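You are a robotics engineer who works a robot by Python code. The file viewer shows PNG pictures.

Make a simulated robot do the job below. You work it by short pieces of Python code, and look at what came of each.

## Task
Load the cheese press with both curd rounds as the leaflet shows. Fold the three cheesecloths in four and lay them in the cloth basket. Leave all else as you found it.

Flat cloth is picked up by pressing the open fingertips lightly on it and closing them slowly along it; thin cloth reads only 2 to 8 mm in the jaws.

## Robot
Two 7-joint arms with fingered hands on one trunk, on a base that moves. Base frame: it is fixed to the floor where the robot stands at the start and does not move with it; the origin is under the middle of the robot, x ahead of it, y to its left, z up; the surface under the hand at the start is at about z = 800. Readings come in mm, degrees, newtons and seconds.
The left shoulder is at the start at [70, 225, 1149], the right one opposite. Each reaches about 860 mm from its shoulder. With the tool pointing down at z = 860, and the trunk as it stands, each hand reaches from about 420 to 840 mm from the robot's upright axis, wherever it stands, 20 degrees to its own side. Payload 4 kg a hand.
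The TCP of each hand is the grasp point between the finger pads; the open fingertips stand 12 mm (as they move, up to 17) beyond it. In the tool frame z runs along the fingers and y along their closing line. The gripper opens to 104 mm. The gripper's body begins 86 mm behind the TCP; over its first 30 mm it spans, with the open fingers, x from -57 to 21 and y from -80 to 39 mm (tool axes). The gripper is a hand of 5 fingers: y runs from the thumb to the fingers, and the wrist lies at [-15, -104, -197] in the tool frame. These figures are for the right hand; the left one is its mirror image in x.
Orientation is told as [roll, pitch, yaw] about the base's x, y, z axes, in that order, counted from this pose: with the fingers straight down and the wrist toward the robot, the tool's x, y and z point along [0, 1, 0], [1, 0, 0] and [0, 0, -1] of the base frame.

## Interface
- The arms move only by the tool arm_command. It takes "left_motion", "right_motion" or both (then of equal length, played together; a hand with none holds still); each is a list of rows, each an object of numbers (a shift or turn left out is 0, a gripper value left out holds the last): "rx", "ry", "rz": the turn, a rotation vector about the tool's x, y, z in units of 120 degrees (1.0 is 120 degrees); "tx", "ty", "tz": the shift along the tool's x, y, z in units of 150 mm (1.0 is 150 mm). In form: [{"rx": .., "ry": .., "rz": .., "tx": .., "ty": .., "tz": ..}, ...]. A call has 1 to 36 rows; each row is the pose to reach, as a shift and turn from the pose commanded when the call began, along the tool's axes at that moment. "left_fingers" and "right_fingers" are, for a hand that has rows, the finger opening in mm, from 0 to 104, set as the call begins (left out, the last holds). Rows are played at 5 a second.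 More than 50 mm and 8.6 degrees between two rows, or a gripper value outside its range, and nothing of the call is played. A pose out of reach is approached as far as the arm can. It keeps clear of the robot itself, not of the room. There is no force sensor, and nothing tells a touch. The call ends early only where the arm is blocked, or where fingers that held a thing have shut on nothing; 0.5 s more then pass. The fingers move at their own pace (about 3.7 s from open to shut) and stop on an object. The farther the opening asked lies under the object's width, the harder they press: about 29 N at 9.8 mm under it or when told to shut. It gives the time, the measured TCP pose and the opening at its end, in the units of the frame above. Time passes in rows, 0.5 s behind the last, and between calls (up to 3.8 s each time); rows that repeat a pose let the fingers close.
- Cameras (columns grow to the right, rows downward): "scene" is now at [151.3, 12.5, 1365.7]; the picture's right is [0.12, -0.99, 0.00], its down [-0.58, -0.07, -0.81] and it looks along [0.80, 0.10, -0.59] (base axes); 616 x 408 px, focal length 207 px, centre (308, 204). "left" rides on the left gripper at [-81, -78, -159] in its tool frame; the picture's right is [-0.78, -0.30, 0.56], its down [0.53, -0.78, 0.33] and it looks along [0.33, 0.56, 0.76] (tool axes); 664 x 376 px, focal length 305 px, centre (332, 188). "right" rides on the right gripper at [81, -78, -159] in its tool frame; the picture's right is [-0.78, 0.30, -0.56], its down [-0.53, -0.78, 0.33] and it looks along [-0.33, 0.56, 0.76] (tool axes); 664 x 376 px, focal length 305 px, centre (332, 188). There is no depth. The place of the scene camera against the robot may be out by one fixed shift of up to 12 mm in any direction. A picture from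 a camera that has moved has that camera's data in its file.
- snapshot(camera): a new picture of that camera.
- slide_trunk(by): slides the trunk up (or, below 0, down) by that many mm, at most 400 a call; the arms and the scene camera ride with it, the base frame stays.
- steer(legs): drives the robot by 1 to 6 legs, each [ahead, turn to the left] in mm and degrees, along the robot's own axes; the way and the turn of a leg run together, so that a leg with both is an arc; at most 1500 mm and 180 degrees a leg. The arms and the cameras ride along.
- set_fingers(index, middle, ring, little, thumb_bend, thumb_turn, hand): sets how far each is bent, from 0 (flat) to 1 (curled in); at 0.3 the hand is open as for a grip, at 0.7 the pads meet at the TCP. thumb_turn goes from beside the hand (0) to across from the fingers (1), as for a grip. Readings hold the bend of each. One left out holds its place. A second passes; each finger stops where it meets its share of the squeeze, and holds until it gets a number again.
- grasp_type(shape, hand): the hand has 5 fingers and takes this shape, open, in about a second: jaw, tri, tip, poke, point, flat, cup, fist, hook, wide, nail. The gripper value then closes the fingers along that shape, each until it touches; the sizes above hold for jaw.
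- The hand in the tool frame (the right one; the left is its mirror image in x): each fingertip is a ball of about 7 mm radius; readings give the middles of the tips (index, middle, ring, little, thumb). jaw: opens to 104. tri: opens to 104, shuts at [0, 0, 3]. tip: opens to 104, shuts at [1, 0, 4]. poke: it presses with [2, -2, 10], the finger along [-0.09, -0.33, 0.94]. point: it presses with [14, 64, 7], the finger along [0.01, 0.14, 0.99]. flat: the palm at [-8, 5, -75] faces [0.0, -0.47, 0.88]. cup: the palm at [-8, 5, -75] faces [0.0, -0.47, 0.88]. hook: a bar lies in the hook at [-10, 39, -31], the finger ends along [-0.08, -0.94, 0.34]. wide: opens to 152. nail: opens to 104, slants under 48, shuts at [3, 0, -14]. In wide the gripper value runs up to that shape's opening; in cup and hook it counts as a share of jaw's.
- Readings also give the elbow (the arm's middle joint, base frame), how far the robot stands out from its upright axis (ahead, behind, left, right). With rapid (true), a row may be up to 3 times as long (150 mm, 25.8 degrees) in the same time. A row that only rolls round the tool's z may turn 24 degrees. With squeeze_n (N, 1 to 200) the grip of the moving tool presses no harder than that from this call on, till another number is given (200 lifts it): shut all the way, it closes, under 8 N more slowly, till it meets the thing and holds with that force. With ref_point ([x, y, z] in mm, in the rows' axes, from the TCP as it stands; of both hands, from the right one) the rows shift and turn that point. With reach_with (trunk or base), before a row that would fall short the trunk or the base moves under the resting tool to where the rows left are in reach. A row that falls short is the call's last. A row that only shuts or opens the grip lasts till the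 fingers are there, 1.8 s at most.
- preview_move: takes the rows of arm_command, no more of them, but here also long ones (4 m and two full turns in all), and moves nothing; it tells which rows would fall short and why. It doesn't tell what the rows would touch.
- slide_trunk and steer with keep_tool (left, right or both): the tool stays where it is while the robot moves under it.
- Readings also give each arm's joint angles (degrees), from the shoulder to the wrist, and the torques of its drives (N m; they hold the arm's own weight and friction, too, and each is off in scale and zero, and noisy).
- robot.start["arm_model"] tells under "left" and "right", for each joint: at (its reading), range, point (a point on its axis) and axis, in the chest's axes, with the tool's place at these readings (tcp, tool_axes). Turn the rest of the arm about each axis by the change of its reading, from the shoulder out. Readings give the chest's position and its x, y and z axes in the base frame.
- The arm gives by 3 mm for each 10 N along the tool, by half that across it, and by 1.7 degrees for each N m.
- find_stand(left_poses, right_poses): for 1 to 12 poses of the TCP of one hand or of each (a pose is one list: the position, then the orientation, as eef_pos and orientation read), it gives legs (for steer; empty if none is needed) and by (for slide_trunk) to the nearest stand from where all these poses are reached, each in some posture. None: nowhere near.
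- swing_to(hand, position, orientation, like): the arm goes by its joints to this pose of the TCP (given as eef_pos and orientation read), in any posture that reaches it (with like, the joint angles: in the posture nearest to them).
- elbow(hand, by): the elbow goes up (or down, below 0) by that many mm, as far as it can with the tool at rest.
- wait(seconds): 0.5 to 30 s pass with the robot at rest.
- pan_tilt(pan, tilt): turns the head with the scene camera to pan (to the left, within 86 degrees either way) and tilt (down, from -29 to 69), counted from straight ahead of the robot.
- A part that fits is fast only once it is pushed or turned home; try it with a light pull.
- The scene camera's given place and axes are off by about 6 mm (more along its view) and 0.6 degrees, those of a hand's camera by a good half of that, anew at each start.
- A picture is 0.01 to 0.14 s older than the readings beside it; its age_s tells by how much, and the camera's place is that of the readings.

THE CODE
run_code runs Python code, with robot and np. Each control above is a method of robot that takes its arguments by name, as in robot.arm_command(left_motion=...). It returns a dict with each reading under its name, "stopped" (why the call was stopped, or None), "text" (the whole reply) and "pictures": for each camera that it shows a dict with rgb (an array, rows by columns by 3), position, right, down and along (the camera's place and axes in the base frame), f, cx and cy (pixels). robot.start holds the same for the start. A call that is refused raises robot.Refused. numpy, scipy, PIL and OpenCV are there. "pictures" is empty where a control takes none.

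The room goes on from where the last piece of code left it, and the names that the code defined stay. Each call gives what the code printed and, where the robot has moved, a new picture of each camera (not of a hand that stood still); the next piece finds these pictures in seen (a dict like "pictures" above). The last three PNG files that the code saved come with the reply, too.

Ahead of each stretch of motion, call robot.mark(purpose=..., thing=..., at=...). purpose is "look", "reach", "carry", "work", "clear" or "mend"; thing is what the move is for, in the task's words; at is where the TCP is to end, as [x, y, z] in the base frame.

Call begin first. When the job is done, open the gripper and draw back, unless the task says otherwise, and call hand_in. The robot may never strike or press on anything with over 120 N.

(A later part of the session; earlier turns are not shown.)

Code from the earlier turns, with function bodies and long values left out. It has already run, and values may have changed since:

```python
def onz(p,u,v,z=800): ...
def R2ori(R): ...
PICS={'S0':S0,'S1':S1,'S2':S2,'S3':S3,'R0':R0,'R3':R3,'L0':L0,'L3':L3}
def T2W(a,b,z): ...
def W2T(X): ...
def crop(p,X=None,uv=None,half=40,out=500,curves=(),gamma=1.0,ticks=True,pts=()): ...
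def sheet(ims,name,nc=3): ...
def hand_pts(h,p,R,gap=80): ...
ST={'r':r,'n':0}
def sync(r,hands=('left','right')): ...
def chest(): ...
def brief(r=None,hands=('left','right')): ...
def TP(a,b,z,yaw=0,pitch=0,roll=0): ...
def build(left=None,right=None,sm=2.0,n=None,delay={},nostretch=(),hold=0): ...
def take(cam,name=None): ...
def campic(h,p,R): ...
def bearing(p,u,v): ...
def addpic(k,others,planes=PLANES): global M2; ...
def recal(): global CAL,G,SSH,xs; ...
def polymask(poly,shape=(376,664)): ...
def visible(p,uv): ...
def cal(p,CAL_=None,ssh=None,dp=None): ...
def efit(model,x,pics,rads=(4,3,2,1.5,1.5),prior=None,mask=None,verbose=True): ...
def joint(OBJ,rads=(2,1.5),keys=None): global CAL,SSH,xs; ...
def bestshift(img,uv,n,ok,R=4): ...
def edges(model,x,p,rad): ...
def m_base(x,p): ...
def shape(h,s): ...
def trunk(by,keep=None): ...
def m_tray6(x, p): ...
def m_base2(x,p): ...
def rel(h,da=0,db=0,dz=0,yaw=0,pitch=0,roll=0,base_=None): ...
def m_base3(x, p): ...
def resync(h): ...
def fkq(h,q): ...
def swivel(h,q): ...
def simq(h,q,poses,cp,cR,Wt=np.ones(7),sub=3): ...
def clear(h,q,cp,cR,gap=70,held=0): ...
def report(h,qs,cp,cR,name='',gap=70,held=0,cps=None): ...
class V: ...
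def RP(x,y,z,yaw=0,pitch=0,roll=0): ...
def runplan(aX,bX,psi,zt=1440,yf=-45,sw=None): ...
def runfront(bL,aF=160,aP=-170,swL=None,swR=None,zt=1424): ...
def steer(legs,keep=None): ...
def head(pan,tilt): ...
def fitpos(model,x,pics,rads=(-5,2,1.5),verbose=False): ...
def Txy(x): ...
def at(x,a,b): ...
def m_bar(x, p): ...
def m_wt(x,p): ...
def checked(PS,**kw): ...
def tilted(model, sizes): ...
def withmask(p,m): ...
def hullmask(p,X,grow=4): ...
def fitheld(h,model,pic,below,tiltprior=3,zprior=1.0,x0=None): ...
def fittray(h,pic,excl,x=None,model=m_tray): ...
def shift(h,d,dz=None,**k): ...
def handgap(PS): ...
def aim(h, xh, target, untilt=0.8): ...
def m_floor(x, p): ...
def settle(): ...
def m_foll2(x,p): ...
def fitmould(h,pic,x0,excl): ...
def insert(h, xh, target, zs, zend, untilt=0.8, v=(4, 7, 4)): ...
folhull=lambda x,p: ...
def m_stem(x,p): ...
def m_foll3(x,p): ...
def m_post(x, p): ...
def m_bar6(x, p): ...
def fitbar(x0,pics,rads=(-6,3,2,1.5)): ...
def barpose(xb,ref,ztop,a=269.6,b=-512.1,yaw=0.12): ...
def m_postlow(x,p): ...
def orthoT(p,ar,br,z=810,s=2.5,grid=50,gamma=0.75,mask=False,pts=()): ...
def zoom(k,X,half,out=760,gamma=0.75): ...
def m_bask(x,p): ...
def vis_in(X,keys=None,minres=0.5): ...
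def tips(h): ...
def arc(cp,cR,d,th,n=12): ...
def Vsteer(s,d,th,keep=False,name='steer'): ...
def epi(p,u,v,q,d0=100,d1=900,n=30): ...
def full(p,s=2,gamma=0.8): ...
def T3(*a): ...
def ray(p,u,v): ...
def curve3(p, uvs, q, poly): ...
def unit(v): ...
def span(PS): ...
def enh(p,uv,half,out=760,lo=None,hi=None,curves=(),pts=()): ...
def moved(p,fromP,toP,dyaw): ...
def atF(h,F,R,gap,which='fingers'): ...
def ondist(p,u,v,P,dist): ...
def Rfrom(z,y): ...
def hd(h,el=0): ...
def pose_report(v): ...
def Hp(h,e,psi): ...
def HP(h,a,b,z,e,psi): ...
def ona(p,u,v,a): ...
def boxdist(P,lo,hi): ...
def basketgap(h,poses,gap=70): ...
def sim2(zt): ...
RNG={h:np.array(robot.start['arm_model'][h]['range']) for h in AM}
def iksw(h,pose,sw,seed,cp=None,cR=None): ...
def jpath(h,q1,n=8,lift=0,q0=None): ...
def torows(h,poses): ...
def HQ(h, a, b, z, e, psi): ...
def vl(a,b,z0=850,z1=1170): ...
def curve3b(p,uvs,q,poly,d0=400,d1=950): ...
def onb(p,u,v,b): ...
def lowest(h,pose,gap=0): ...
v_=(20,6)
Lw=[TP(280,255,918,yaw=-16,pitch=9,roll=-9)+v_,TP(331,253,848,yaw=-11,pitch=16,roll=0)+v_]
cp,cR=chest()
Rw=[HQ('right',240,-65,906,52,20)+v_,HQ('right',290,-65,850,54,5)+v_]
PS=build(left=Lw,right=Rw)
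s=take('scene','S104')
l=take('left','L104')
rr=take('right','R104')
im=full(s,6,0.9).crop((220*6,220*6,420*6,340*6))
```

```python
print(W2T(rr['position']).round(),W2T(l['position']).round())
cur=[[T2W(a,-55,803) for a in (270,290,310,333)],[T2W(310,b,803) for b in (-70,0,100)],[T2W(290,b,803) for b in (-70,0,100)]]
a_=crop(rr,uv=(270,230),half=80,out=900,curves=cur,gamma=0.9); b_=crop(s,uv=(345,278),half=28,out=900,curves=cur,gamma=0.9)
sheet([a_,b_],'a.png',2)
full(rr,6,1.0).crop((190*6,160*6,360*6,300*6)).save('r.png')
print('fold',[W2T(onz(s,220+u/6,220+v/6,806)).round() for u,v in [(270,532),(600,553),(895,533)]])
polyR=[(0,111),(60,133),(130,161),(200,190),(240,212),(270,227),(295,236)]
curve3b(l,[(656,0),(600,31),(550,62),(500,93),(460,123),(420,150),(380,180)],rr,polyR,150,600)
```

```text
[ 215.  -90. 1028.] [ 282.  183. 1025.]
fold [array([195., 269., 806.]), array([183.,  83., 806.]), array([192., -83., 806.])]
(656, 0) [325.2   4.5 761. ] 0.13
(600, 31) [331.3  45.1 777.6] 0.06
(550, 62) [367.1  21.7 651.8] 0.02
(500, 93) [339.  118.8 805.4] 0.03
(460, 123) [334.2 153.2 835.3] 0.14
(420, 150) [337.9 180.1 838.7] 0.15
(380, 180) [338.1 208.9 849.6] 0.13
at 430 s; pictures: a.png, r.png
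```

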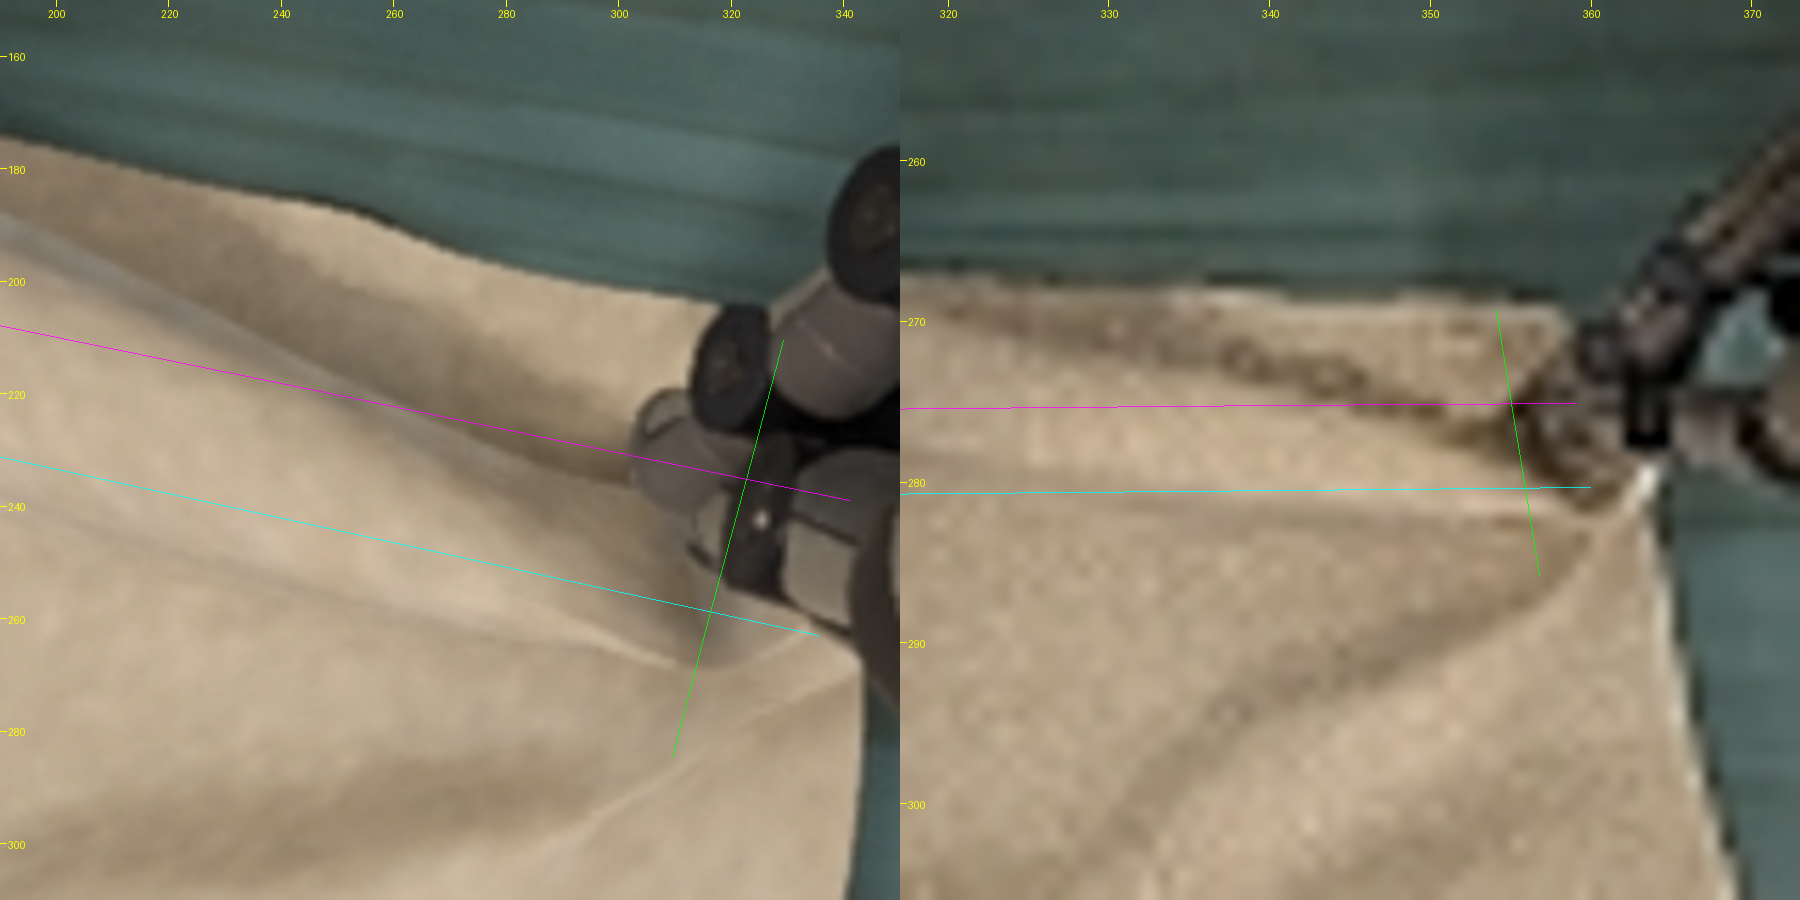

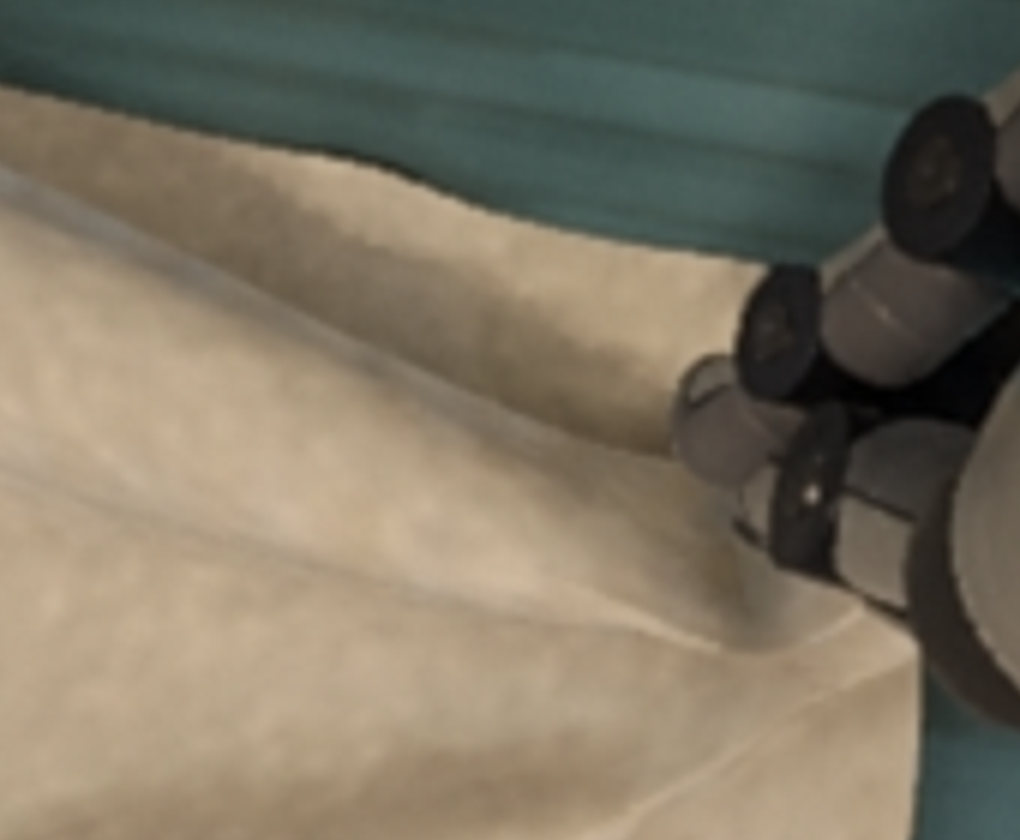

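```python
v_=(11,4)
Rw=[HQ('right',327,-65,862,54,5)+v_,HQ('right',327,-65,848,54,5)+v_,HQ('right',306,-65,833,54,5)+v_,HQ('right',291,-65,825,54,5)+v_]
Lw=[TP(341,253,851,yaw=-11,pitch=16,roll=0)+(3,4),TP(342,253,842,yaw=-11,pitch=16,roll=0)+(6,4),TP(335,252,822,yaw=-10,pitch=18,roll=3)+(5.5,4)]
PS=build(left=Lw,right=Rw,sm=1.5)
print(len(PS['left']),span(PS),basketgap('left',PS['left'],0))
for a_,b_ in zip(PS['left'],PS['right']): print(W2T(a_[0]).round(),W2T(b_[0]).round())
r_=checked(PS)
```

```text
11 [320. 320. 319. 319. 318. 318. 319. 319. 319. 320. 320.] 10.0
[332. 253. 848.] [293. -65. 851.]
[334. 253. 849.] [302. -65. 854.]
[337. 253. 850.] [312. -65. 857.]
[340. 253. 850.] [321. -65. 860.]
[341. 253. 848.] [326. -65. 857.]
[342. 253. 843.] [325. -65. 849.]
[340. 253. 838.] [319. -65. 842.]
[339. 253. 833.] [311. -65. 836.]
[337. 252. 828.] [302. -65. 831.]
[336. 252. 824.] [294. -65. 827.]
[335. 252. 822.] [291. -65. 825.]
left(11)     arm leaf 420 post 563 | hand leaf 341 post 480 wall 539 | marg 50 J6 | L 481-505 | sw 61..62 end 61 [ 34  28 -67  83  27 -65  45]
right(11)    arm leaf 205 post 112 | hand leaf 43 post 119 wall 572 | marg 48 J4 | L 460-482 | sw 97..101 end 97 [ 27  53 -80  90 -14 -11 122]
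t 432.4 chest [-171.6, 89.1, 1371.5] hd 12.14
left T [335.1 251.8 822.6] oriT [  2.9  17.7 -10.3] err [ 0.1 -0.2  0.6] gap 0.0 q [ 34  28 -67  84  27 -64  45] elbT [  99  487 1127]
right T [290.9 -65.5 824.8] oriT [36.2  2.8 -4. ] err [-0.1 -0.5 -0.2] gap 0.0 q [ 26  53 -78  90 -13 -10 120] elbT [  15 -353 1180]
at 432 s; pictures: scene, right, left
```

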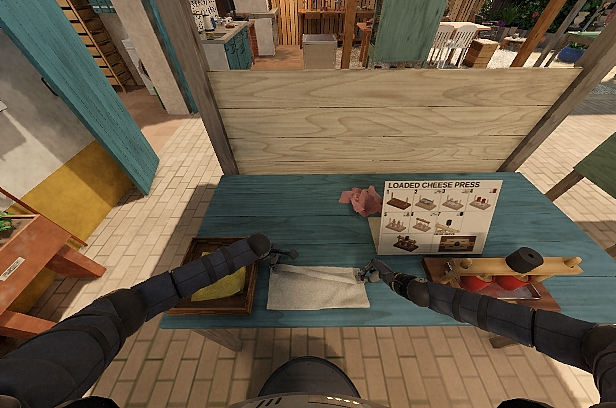

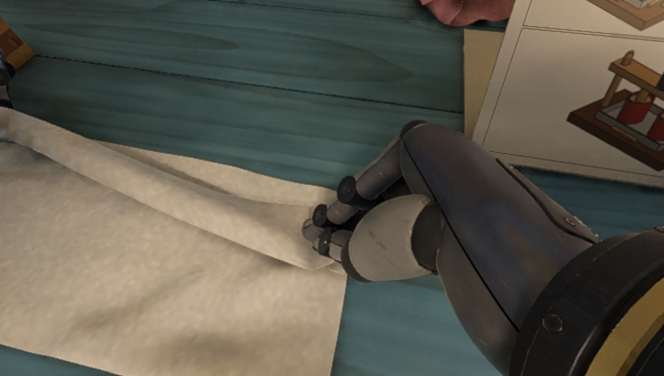

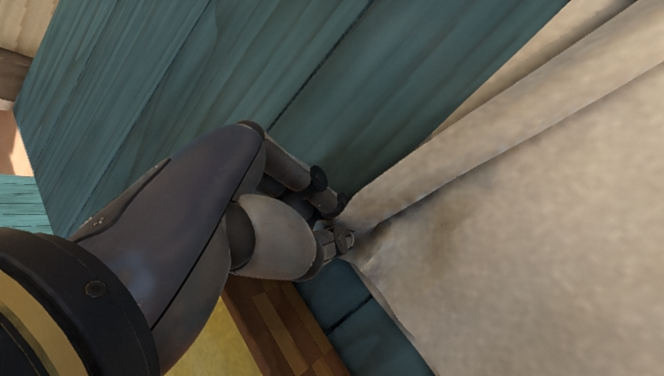

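```python
s=take('scene','S105'); l=take('left','L105'); rr=take('right','R105')
im=full(s,8,0.9).crop((240*8,240*8,400*8,325*8)); im.save('s.png'); full(l,2).save('l.png'); full(rr,3.5,0.9).crop((0,int(80*3.5),int(400*3.5),int(376*3.5))).save('r.png')
print('fold',[W2T(onz(rr,u,v,806)).round() for u,v in [(0,345),(100,368)]])
print('flap',[W2T(onz(rr,u,v,808)).round() for u,v in [(310,206),(280,204),(240,200),(200,187)]])
```

```text
fold [array([190., 111., 806.]), array([193.,  44., 806.])]
flap [array([320., -45., 808.]), array([317., -23., 808.]), array([313.,   8., 808.]), array([318.,  43., 808.])]
at 436 s; pictures: s.png, l.png, r.png
```

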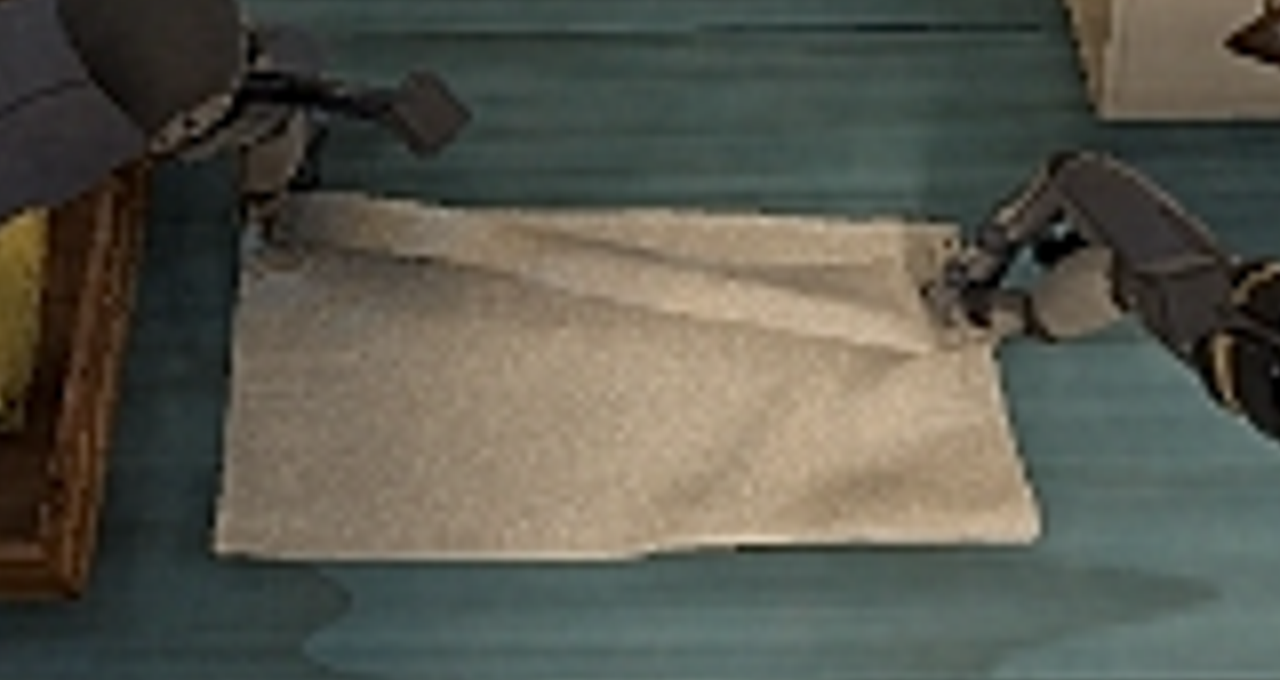

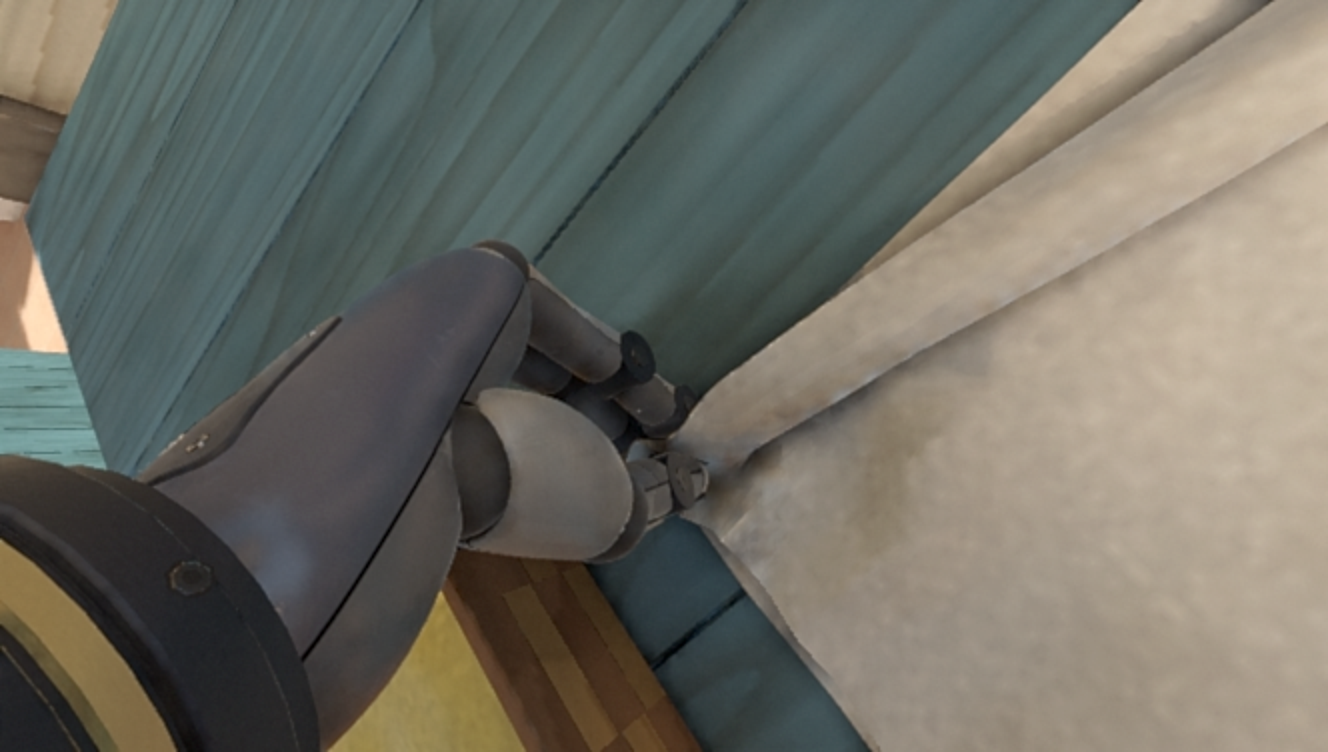

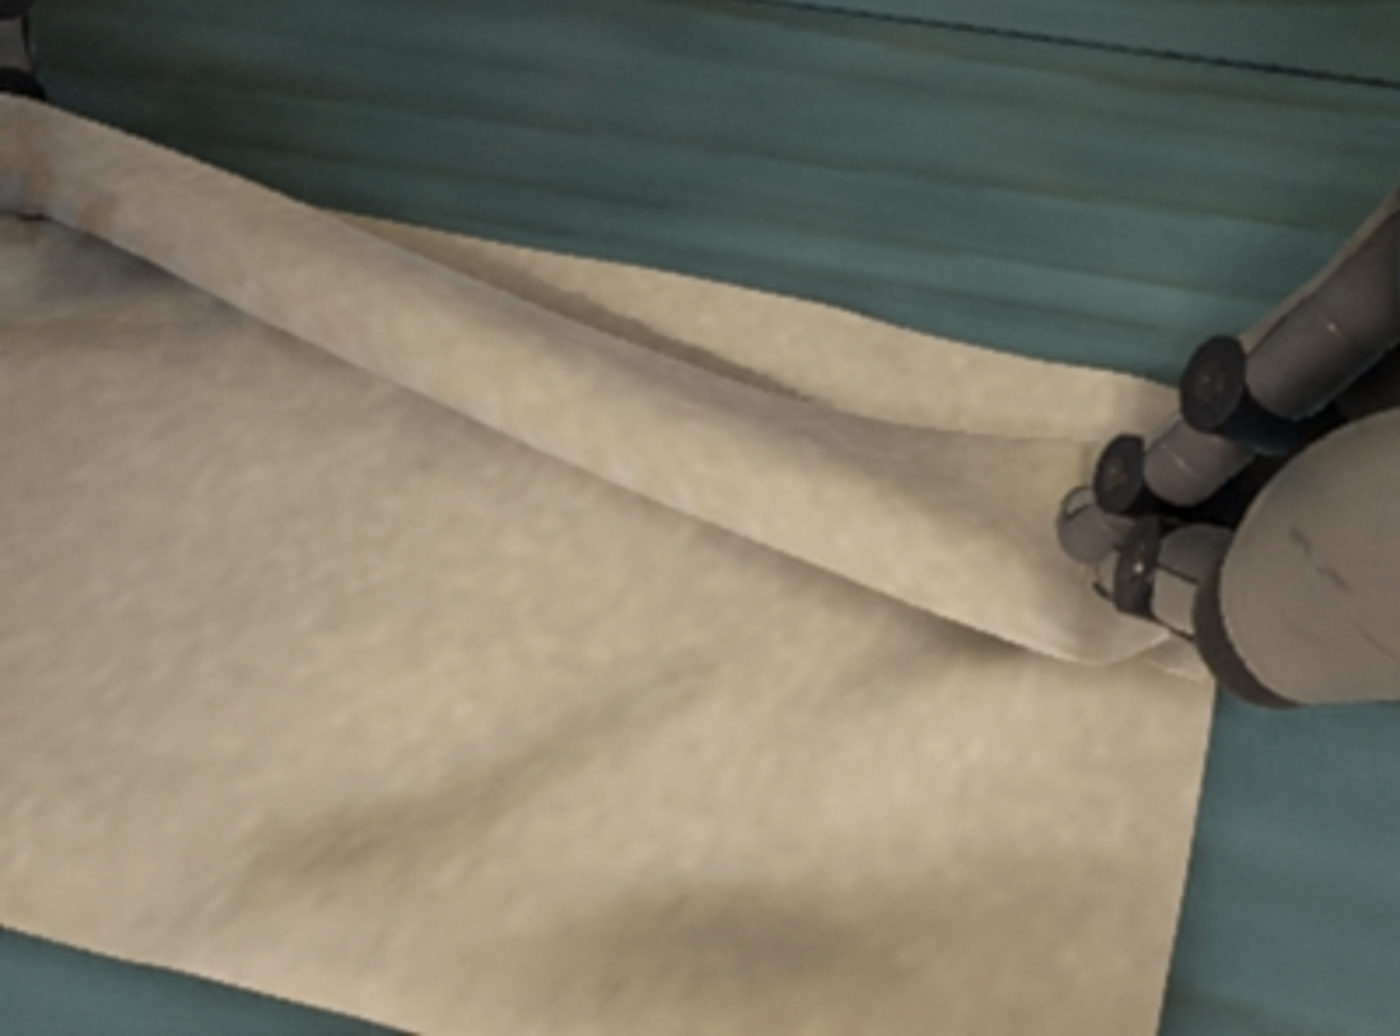

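```python
robot.mark(purpose='clear',thing='white cheesecloth: let go after the first fold',at=[float(x) for x in T2W(340,245,900)])
Rw=[HQ('right',314,-66,826,54,5)+(3.0,4),HQ('right',316,-84,850,56,5)+(14,4),HQ('right',300,-80,905,62,10)+(24,5)]
Lw=[TP(346,252,823,yaw=-10,pitch=18,roll=3)+(1.5,4),TP(347,252,850,yaw=-10,pitch=16,roll=2)+(12,4),TP(340,245,905,yaw=-14,pitch=12,roll=0)+(24,5)]
PS=build(left=Lw,right=Rw,sm=1.2)
print(len(PS['left']),basketgap('left',PS['left'],26))
for a_,b_ in zip(PS['left'],PS['right']): print(W2T(a_[0]).round(),W2T(b_[0]).round())
r_=checked(PS,lf=26,rf=46)
```

```text
14 11.7
[336. 252. 822.] [292. -65. 825.]
[337. 252. 822.] [295. -65. 825.]
[338. 252. 822.] [298. -65. 825.]
[340. 252. 822.] [301. -65. 825.]
[341. 252. 823.] [304. -66. 826.]
[343. 252. 823.] [306. -66. 826.]
[344. 252. 823.] [309. -66. 826.]
[345. 252. 823.] [312. -66. 826.]
[346. 252. 829.] [314. -69. 830.]
[347. 252. 840.] [315. -77. 840.]
[346. 251. 853.] [314. -83. 854.]
[344. 249. 874.] [309. -82. 874.]
[341. 246. 896.] [303. -81. 896.]
[340. 245. 905.] [300. -80. 905.]
left(14)     arm leaf 417 post 563 | hand leaf 337 post 480 wall 534 | marg 44 J4 | L 445-512 | sw 61..62 end 62 [ 36  35 -64  99  29 -69  45]
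right(14)    arm leaf 204 post 109 | hand leaf 41 post 114 wall 583 | marg 35 J4 | L 405-491 | sw 97..104 end 103 [ 49  61 -97 109   7 -30 113]
t 439.1 chest [-171.1, 89.2, 1371.5] hd 12.14
left T [340.  245.2 905.1] oriT [  0.2  12.  -14. ] err [0.  0.2 0.1] gap 27.8 q [ 36  35 -65  99  30 -69  46] elbT [ 100  522 1151]
right T [299.7 -80.4 903.8] oriT [27.7  4.9 -8.8] err [-0.3 -0.4 -1.2] gap 44.8 q [  51   61 -100  108    6  -30  115] elbT [  52 -382 1258]
at 439 s; pictures: scene, right, left
```

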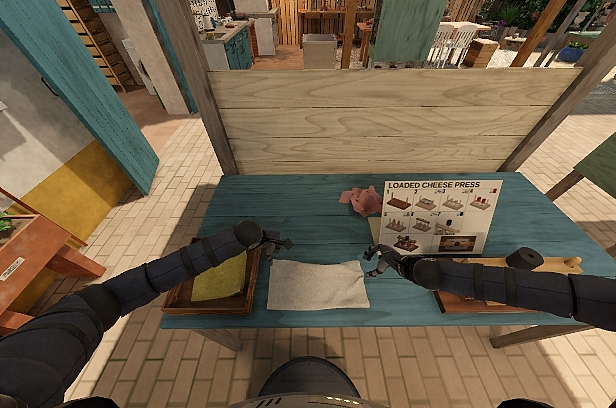

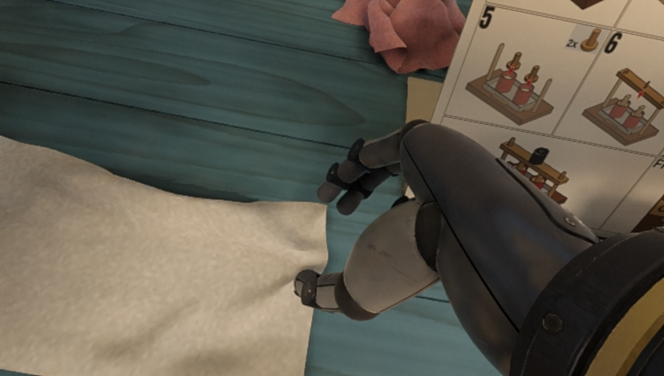

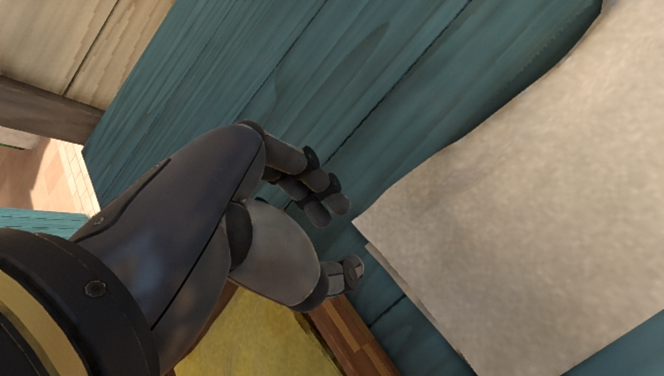

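```python
s=take('scene','S106'); l=take('left','L106'); rr=take('right','R106')
im=full(s,8,0.9).crop((240*8,240*8,400*8,325*8)); im.save('s.png'); full(l,2).save('l.png'); full(rr,2,0.9).save('r.png')
```

```text
at 439 s; pictures: s.png, l.png, r.png
```

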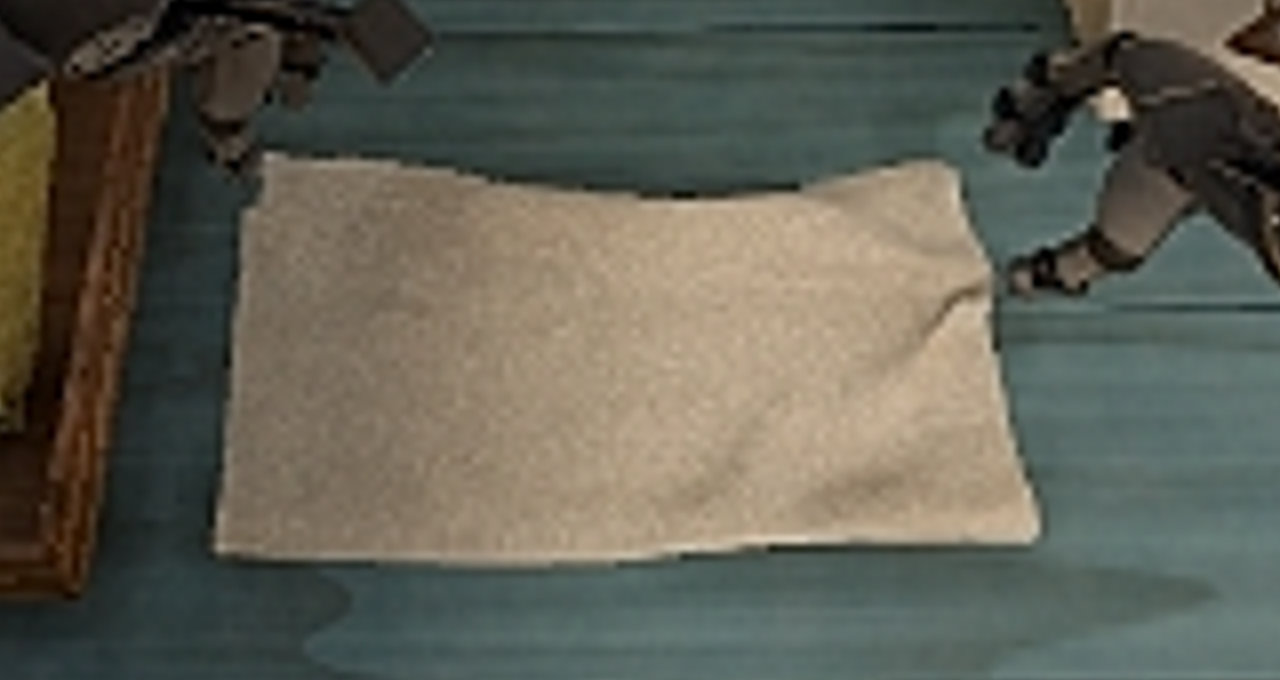

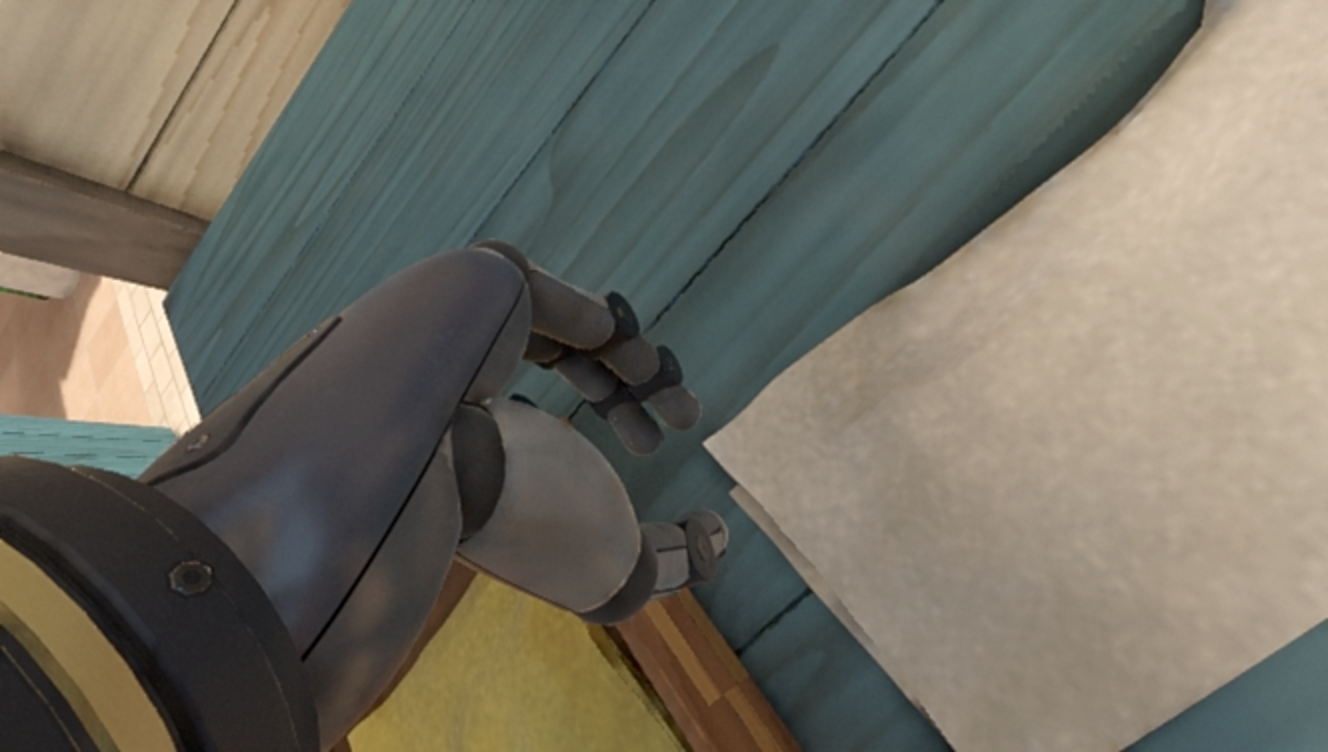

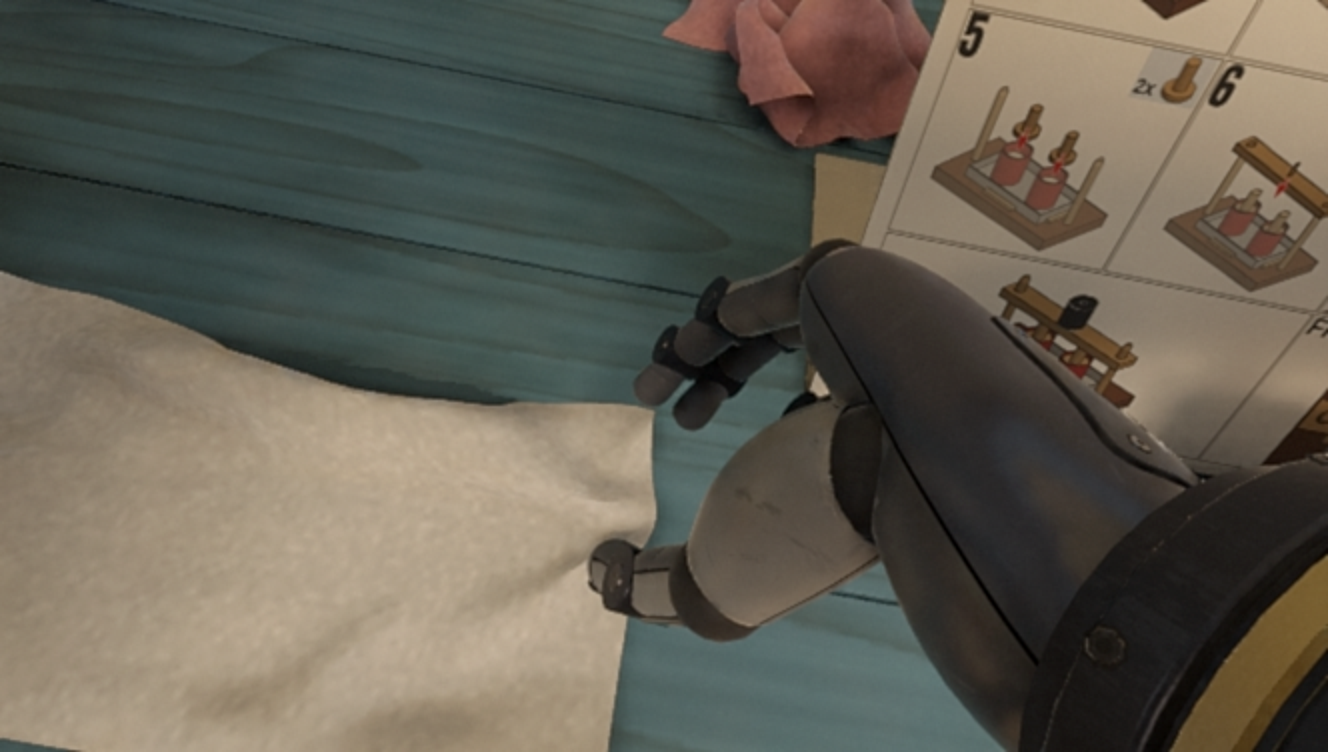

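```python
def sp_(u,v,z=805): return W2T(onz(s,240+u/8,240+v/8,z)).round()
print('top L',sp_(265,155),W2T(onz(l,352,221,804)).round(),'hem L',W2T(onz(l,365,246,803)).round())
print('top R',sp_(957,165),W2T(onz(rr,327,204,804)).round())
print('fold L',sp_(217,552),'fold M',sp_(550,565),sp_(640,558),'fold R',sp_(1040,540))
polyR=[(0,136),(50,149),(85,160),(112,174),(150,188),(180,196),(215,201),(250,202),(290,202),(327,204)]
curve3b(l,[(602,12),(585,40),(560,66),(520,97),(480,127),(440,152),(400,180)],rr,polyR,150,450)
a_=orthoT(s,(150,420),(-120,320),z=805,s=2.2); b_=orthoT(l,(150,420),(-120,320),z=805,s=2.2); c_=orthoT(rr,(150,420),(-120,320),z=805,s=2.2)
sheet([a_,b_,c_],'a.png',2)
```

```text
top L [376. 261. 805.] [378. 261. 804.] hem L [351. 267. 803.]
top R [368. -82. 805.] [371. -78. 804.]
fold L [194. 261. 805.] fold M [188. 121. 805.] [191.  83. 805.] fold R [196. -87. 805.]
(602, 12) [347.6  12.9 818.1] 0.13
(585, 40) [337.6  42.9 834.2] 0.05
(560, 66) [333.3  70.9 848. ] 0.35
(520, 97) [345.1  89.  818.1] 0.94
(480, 127) [362.5 114.4 775.9] 0.89
(440, 152) [365.5 156.7 798.9] 0.1
(400, 180) [369.9 198.9 810.4] 0.02
at 439 s; pictures: a.png
```

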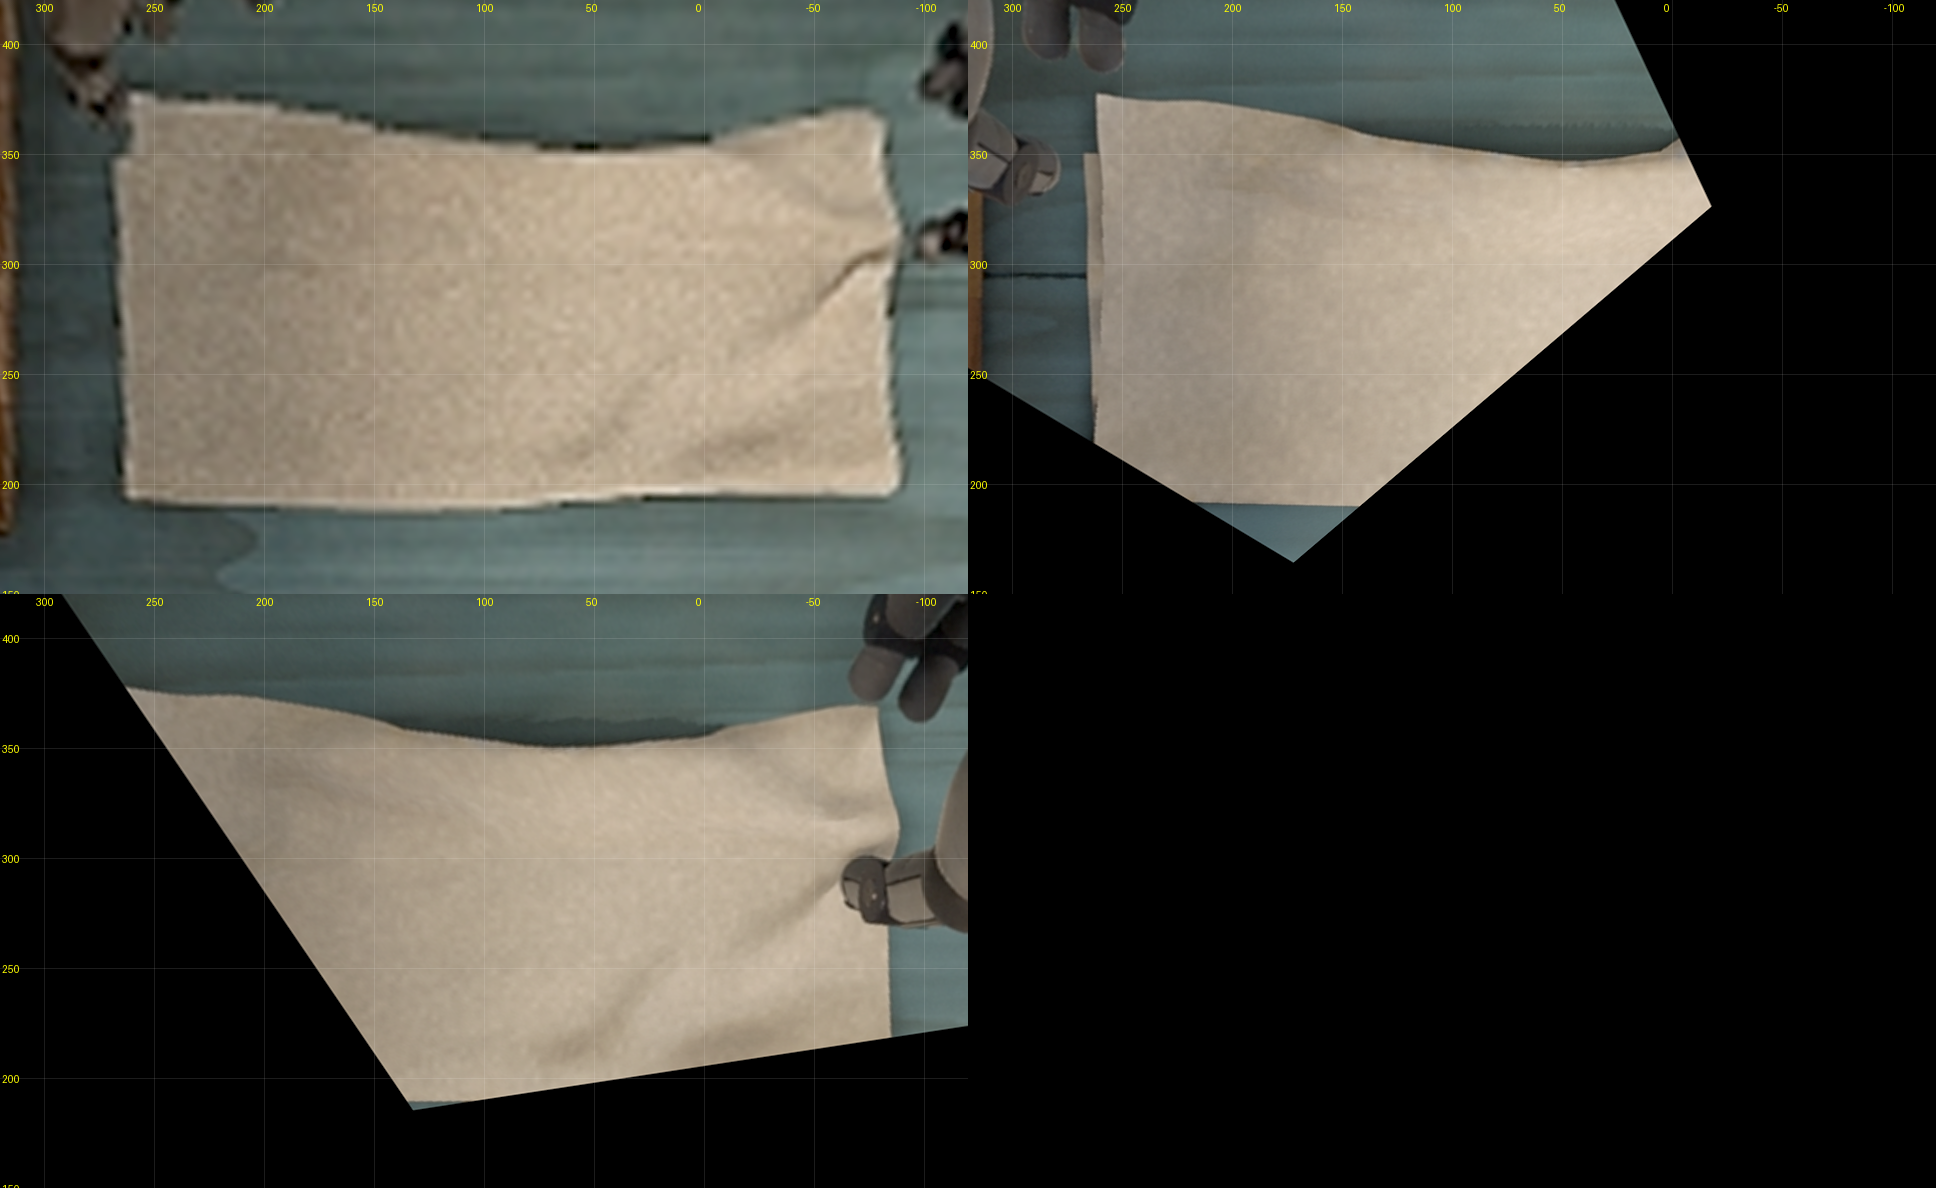

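```python
LP=TP(319,93,865,yaw=-90,pitch=-1); RPp=TP(212,88,865,yaw=90,pitch=-1)
print('gap',handgap({'left':[LP],'right':[RPp]}))
cp,cR=chest()
PS=build(left=[TP(335,150,895,yaw=-65,pitch=5)+(24,7),LP+(20,7)],right=[TP(240,0,905,yaw=55,pitch=0,roll=8)+(24,7),RPp+(20,7)])
print(len(PS['left']),handgap(PS))
for h,v in PS.items():
    qs=simq(h,ST['r'][h+'_joint angles'],v,cp,cR,sub=2); report(h,qs,cp,cR,h)
    print(np.round(qs[::3]).astype(int))
```

```text
gap 23.15632967566659
17 20.91819486845872
left         arm leaf 355 post 505 | hand leaf 207 post 381 wall 538 | marg 42 J2 | L 445-534 | sw 62..69 end 67 [ 46  20 -79  74  80 -45 -49]
[[ 36  35 -65  99  30 -68  45]
 [ 38  34 -68  98  34 -61  32]
 [ 41  32 -71  95  42 -55  17]
 [ 45  30 -75  90  52 -50  -1]
 [ 46  26 -78  84  65 -45 -23]
 [ 46  20 -79  75  78 -45 -46]]
right        arm leaf 255 post 159 | hand leaf 96 post 159 wall 599 | marg 5 J3 | L 402-444 | sw 104..126 end 126 [  81   21 -141  100    4   -3   63]
[[  52   61 -100  109    6  -30  113]
 [  59   59 -109  109    8  -23   99]
 [  70   54 -121  109   11  -18   85]
 [  80   46 -133  110   12  -14   75]
 [  81   34 -138  106    8   -9   68]
 [  81   22 -141  100    5   -4   63]]
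at 439 s; pictures: none, as the robot has not moved
```

```python
q0=np.array(ST['r']['right_joint angles']); print(q0, RNG['right'])
for sw in (40,55,70,85,100,110):
    for seed in ([45,20,-70,95,70,-50,-30],[60,30,-100,100,40,-20,30]):
        q,c=iksw('right',RPp,sw,np.array(seed,float)); print(sw,np.round(q).astype(int),c)
print([ (k,np.round(PICS[k]['tcp']['right'][0])) for k in list(PICS) if k.startswith('R8')])
```

```text
[ 51.   61.1 -99.6 108.5   6.4 -29.9 114.8] [[ -66.  170.]
 [ -23.  147.]
 [-147.  147.]
 [   2.  144.]
 [-164.  164.]
 [-115.  115.]
 [-172.  172.]]
40 [ 13  26 -47 100  56 -64 -52] 0.0
40 [ 13  26 -47 100  56 -64 -52] 0.0
55 [ 24  32 -62 100  62 -54 -45] 0.0
55 [ 24  32 -62 100  62 -54 -45] 0.0
70 [ 36  36 -79 100  67 -43 -38] 0.0
70 [ 36  36 -79 100  67 -43 -38] 0.0
85 [ 50  37 -97 100  70 -32 -31] 0.0
85 [ 50  37 -97 100  70 -32 -31] 0.0
100 [  63   33 -115  100   72  -21  -22] 0.0
100 [  63   33 -115  100   72  -21  -22] 0.0
110 [  71   30 -126  100   70  -14  -14] 0.0
110 [  71   30 -126  100   70  -14  -14] 0.0
[('R8', array([454., 127., 814.])), ('R81', array([ 397.,   17., 1200.])), ('R82', array([197., -33., 975.])), ('R83', array([349.,  14., 820.])), ('R84', array([355.,  16., 821.])), ('R85', array([335.,  16., 906.])), ('R86', array([179., 148., 865.])), ('R87', array([181., 146., 812.])), ('R88', array([181., 146., 813.])), ('R89', array([ 192.,  164., 1024.]))]
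at 439 s; pictures: none, as the robot has not moved
```

```python
qR,_=iksw('right',RPp,80,np.array([45,35,-90,100,70,-35,-33.]))
qL,_=iksw('left',LP,60,np.array([42,19,-71,74,75,-51,-51.])); print(np.round(qL),np.round(qR))
for liftR in (0,30):
    Lw=[w+(30,7.5) for w in jpath('left',qL,8,lift=10)]; Rw=[w+(30,7.5) for w in jpath('right',qR,8,lift=liftR)]
    Lw[-1]=LP+(30,7.5); Rw[-1]=RPp+(30,7.5)
    PS=build(left=Lw,right=Rw)
    print(len(PS['left']),handgap(PS),basketgap('left',PS['left'],76))
    for h,v in PS.items():
        qs=simq(h,ST['r'][h+'_joint angles'],v,cp,cR,sub=2); report(h,qs,cp,cR,h)
        print([tuple(W2T(p).round().astype(int).tolist()) for p,R in v[::3]],min(lowest(h,w,76)[0] for w in v))
    print(np.round(qs[::3]).astype(int))
```

```text
[ 42.  18. -71.  74.  75. -50. -50.] [ 45.  37. -91. 100.  69. -36. -33.]
17 13.147964127909724 54.9
left         arm leaf 355 post 505 | hand leaf 207 post 381 wall 541 | marg 41 J2 | L 446-534 | sw 62..65 end 62 [ 43  19 -74  74  77 -48 -49]
[(339, 243, 904), (328, 220, 896), (319, 193, 888), (314, 163, 881), (314, 129, 873), (318, 96, 866)] 853.2
right        arm leaf 245 post 159 | hand leaf 94 post 160 wall 599 | marg 6 J3 | L 406-444 | sw 104..126 end 126 [  80   21 -141  100   12   -3   55]
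[(298, -77, 903), (281, -52, 883), (262, -23, 868), (243, 9, 861), (227, 46, 860), (213, 84, 864)] 844.1
[[  52   61 -101  109    7  -30  113]
 [  60   55 -111  107   13  -29   96]
 [  69   46 -123  105   19  -26   81]
 [  75   37 -133  103   21  -19   70]
 [  79   28 -139  101   18  -11   62]
 [  80   22 -141  100   12   -4   56]]
17 12.448204569712736 54.9
left         arm leaf 355 post 505 | hand leaf 207 post 381 wall 541 | marg 41 J2 | L 446-534 | sw 62..65 end 62 [ 43  19 -74  74  77 -48 -49]
[(339, 243, 904), (328, 220, 896), (319, 193, 888), (314, 163, 881), (314, 129, 873), (318, 96, 866)] 853.2
right        arm leaf 258 post 160 | hand leaf 96 post 160 wall 599 | marg 6 J3 | L 400-444 | sw 104..125 end 125 [  80   22 -140  100   17   -4   50]
[(298, -77, 905), (281, -52, 901), (262, -23, 897), (243, 9, 888), (227, 46, 876), (213, 84, 866)] 853.2
[[  52   61 -101  109    7  -30  113]
 [  63   56 -112  110   16  -30   94]
 [  73   49 -123  110   23  -28   78]
 [  79   39 -133  108   26  -21   66]
 [  81   29 -139  104   24  -12   57]
 [  80   22 -140  100   18   -4   50]]
at 439 s; pictures: none, as the robot has not moved
```

```python
RPp=TP(212,88,872,yaw=90,pitch=-1)
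qR,_=iksw('right',RPp,75,np.array([45,35,-90,100,70,-35,-33.]))
J=jpath('right',qR,12); print([tuple(W2T(p).round().astype(int).tolist()) for p,R in J[::2]],handgap({'right':J}),min(lowest('right',w,46)[0] for w in J))
robot.mark(purpose='reach',thing='white cheesecloth: middle line, for the second fold',at=[float(x) for x in T2W(212,88,812)])
r_=robot.swing_to(hand='right',position=[float(x) for x in RPp[0]],orientation=[float(x) for x in R2ori(RPp[1])],like=[float(x) for x in qR])
sync(r_); brief(r_)
```

```text
[(294, -70, 896), (280, -48, 881), (264, -24, 870), (248, 3, 864), (233, 33, 863), (219, 68, 868)] 94.48736568040107 849.1
t 442.5 chest [-171.5, 89.4, 1371.1] hd 12.14
left T [339.7 245.3 904.8] oriT [  0.2  12.1 -14. ] err [0. 0. 0.] gap 27.8 q [ 36  35 -65  99  30 -69  46] elbT [ 100  522 1150]
right T [211.6  88.4 872.3] oriT [-0.2 -1.  90.2] err [0. 0. 0.] gap 44.8 q [ 40  37 -84 101  67 -41 -35] elbT [  98 -286 1163]
at 442 s; pictures: scene, right
```

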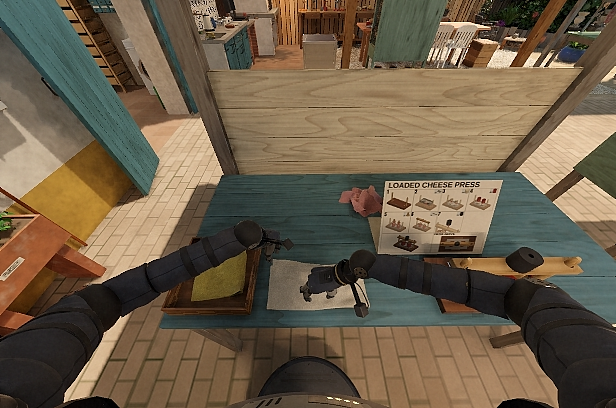

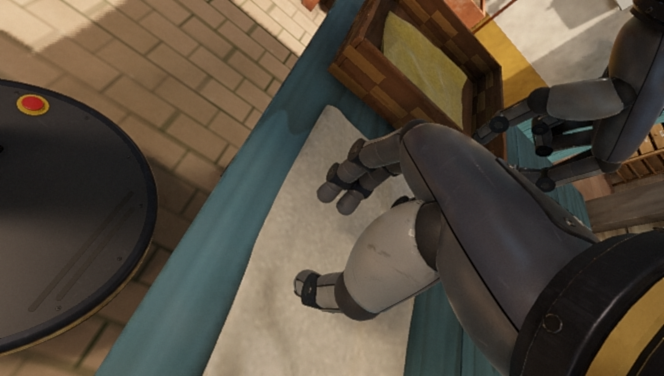

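```python
LP=TP(319,93,865,yaw=-90,pitch=-1)
qL,_=iksw('left',LP,60,np.array([42,19,-71,74,75,-51,-51.]))
Lw=[w+(30,7.5) for w in jpath('left',qL,8,lift=10)]; Lw[-1]=LP+(30,7.5)
Lw+= [TP(319,93,826,yaw=-90,pitch=-1)+(18,7),TP(319,93,812,yaw=-90,pitch=-1)+(8,7)]
Rw=[TP(213,88,865,yaw=90,pitch=-1)+(0.68,7),TP(213,88,826,yaw=90,pitch=-1)+(18,7),TP(213,88,812,yaw=90,pitch=-1)+(8,7)]
PS=build(left=Lw,right=Rw)
print(len(PS['left']),handgap(PS),basketgap('left',PS['left'],76))
print([ (int(a_[0][2]),int(b_[0][2])) for a_,b_ in zip(PS['left'],PS['right'])])
r_=checked(PS,lf=76,rf=76)
print(tips('left') if False else '', np.array(r_['left_fingertips']),np.array(r_['right_fingertips']))
```

```text
17 22.174930463181752 55.5
[(903, 872), (900, 871), (896, 870), (892, 870), (889, 869), (885, 868), (882, 868), (878, 867), (875, 867), (871, 866), (868, 865), (860, 860), (846, 847), (831, 831), (819, 820), (814, 814), (812, 812)]
left(17)     arm leaf 343 post 501 | hand leaf 199 post 381 wall 542 | marg 37 J2 | L 446-567 | sw 61..65 end 61 [ 40  15 -74  63  80 -45 -59]
right(17)    arm leaf 235 post 183 | hand leaf 234 post 280 wall 682 | marg 43 J4 | L 438-483 | sw 74..74 end 74 [ 37  33 -85  89  72 -35 -45]
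t 446.1 chest [-171.6, 89.3, 1370.4] hd 12.14
left T [319.6  92.5 813. ] oriT [ -0.   -1.3 -89.9] err [ 0.6 -0.5  1. ] gap 74.5 q [ 40  15 -74  63  80 -45 -60] elbT [ 138  412 1126]
right T [213.1  87.9 812.6] oriT [ 0.4 -1.  90. ] err [ 0.1 -0.1  0.6] gap 77.2 q [ 37  33 -85  89  72 -36 -45] elbT [  93 -265 1141]
 [[ -7.8  45.6   4.2]
 [  8.6  44.8   3.6]
 [ 25.2  -6.8 -55.1]
 [ 36.8  -8.  -62.1]
 [  0.  -45.9   2.5]] [[  8.6  44.6   3.8]
 [ -8.2  44.6   3.9]
 [-25.6  -6.6 -54.6]
 [-36.   -9.2 -62. ]
 [ -0.3 -47.1   4. ]]
at 446 s; pictures: scene, right, left
```

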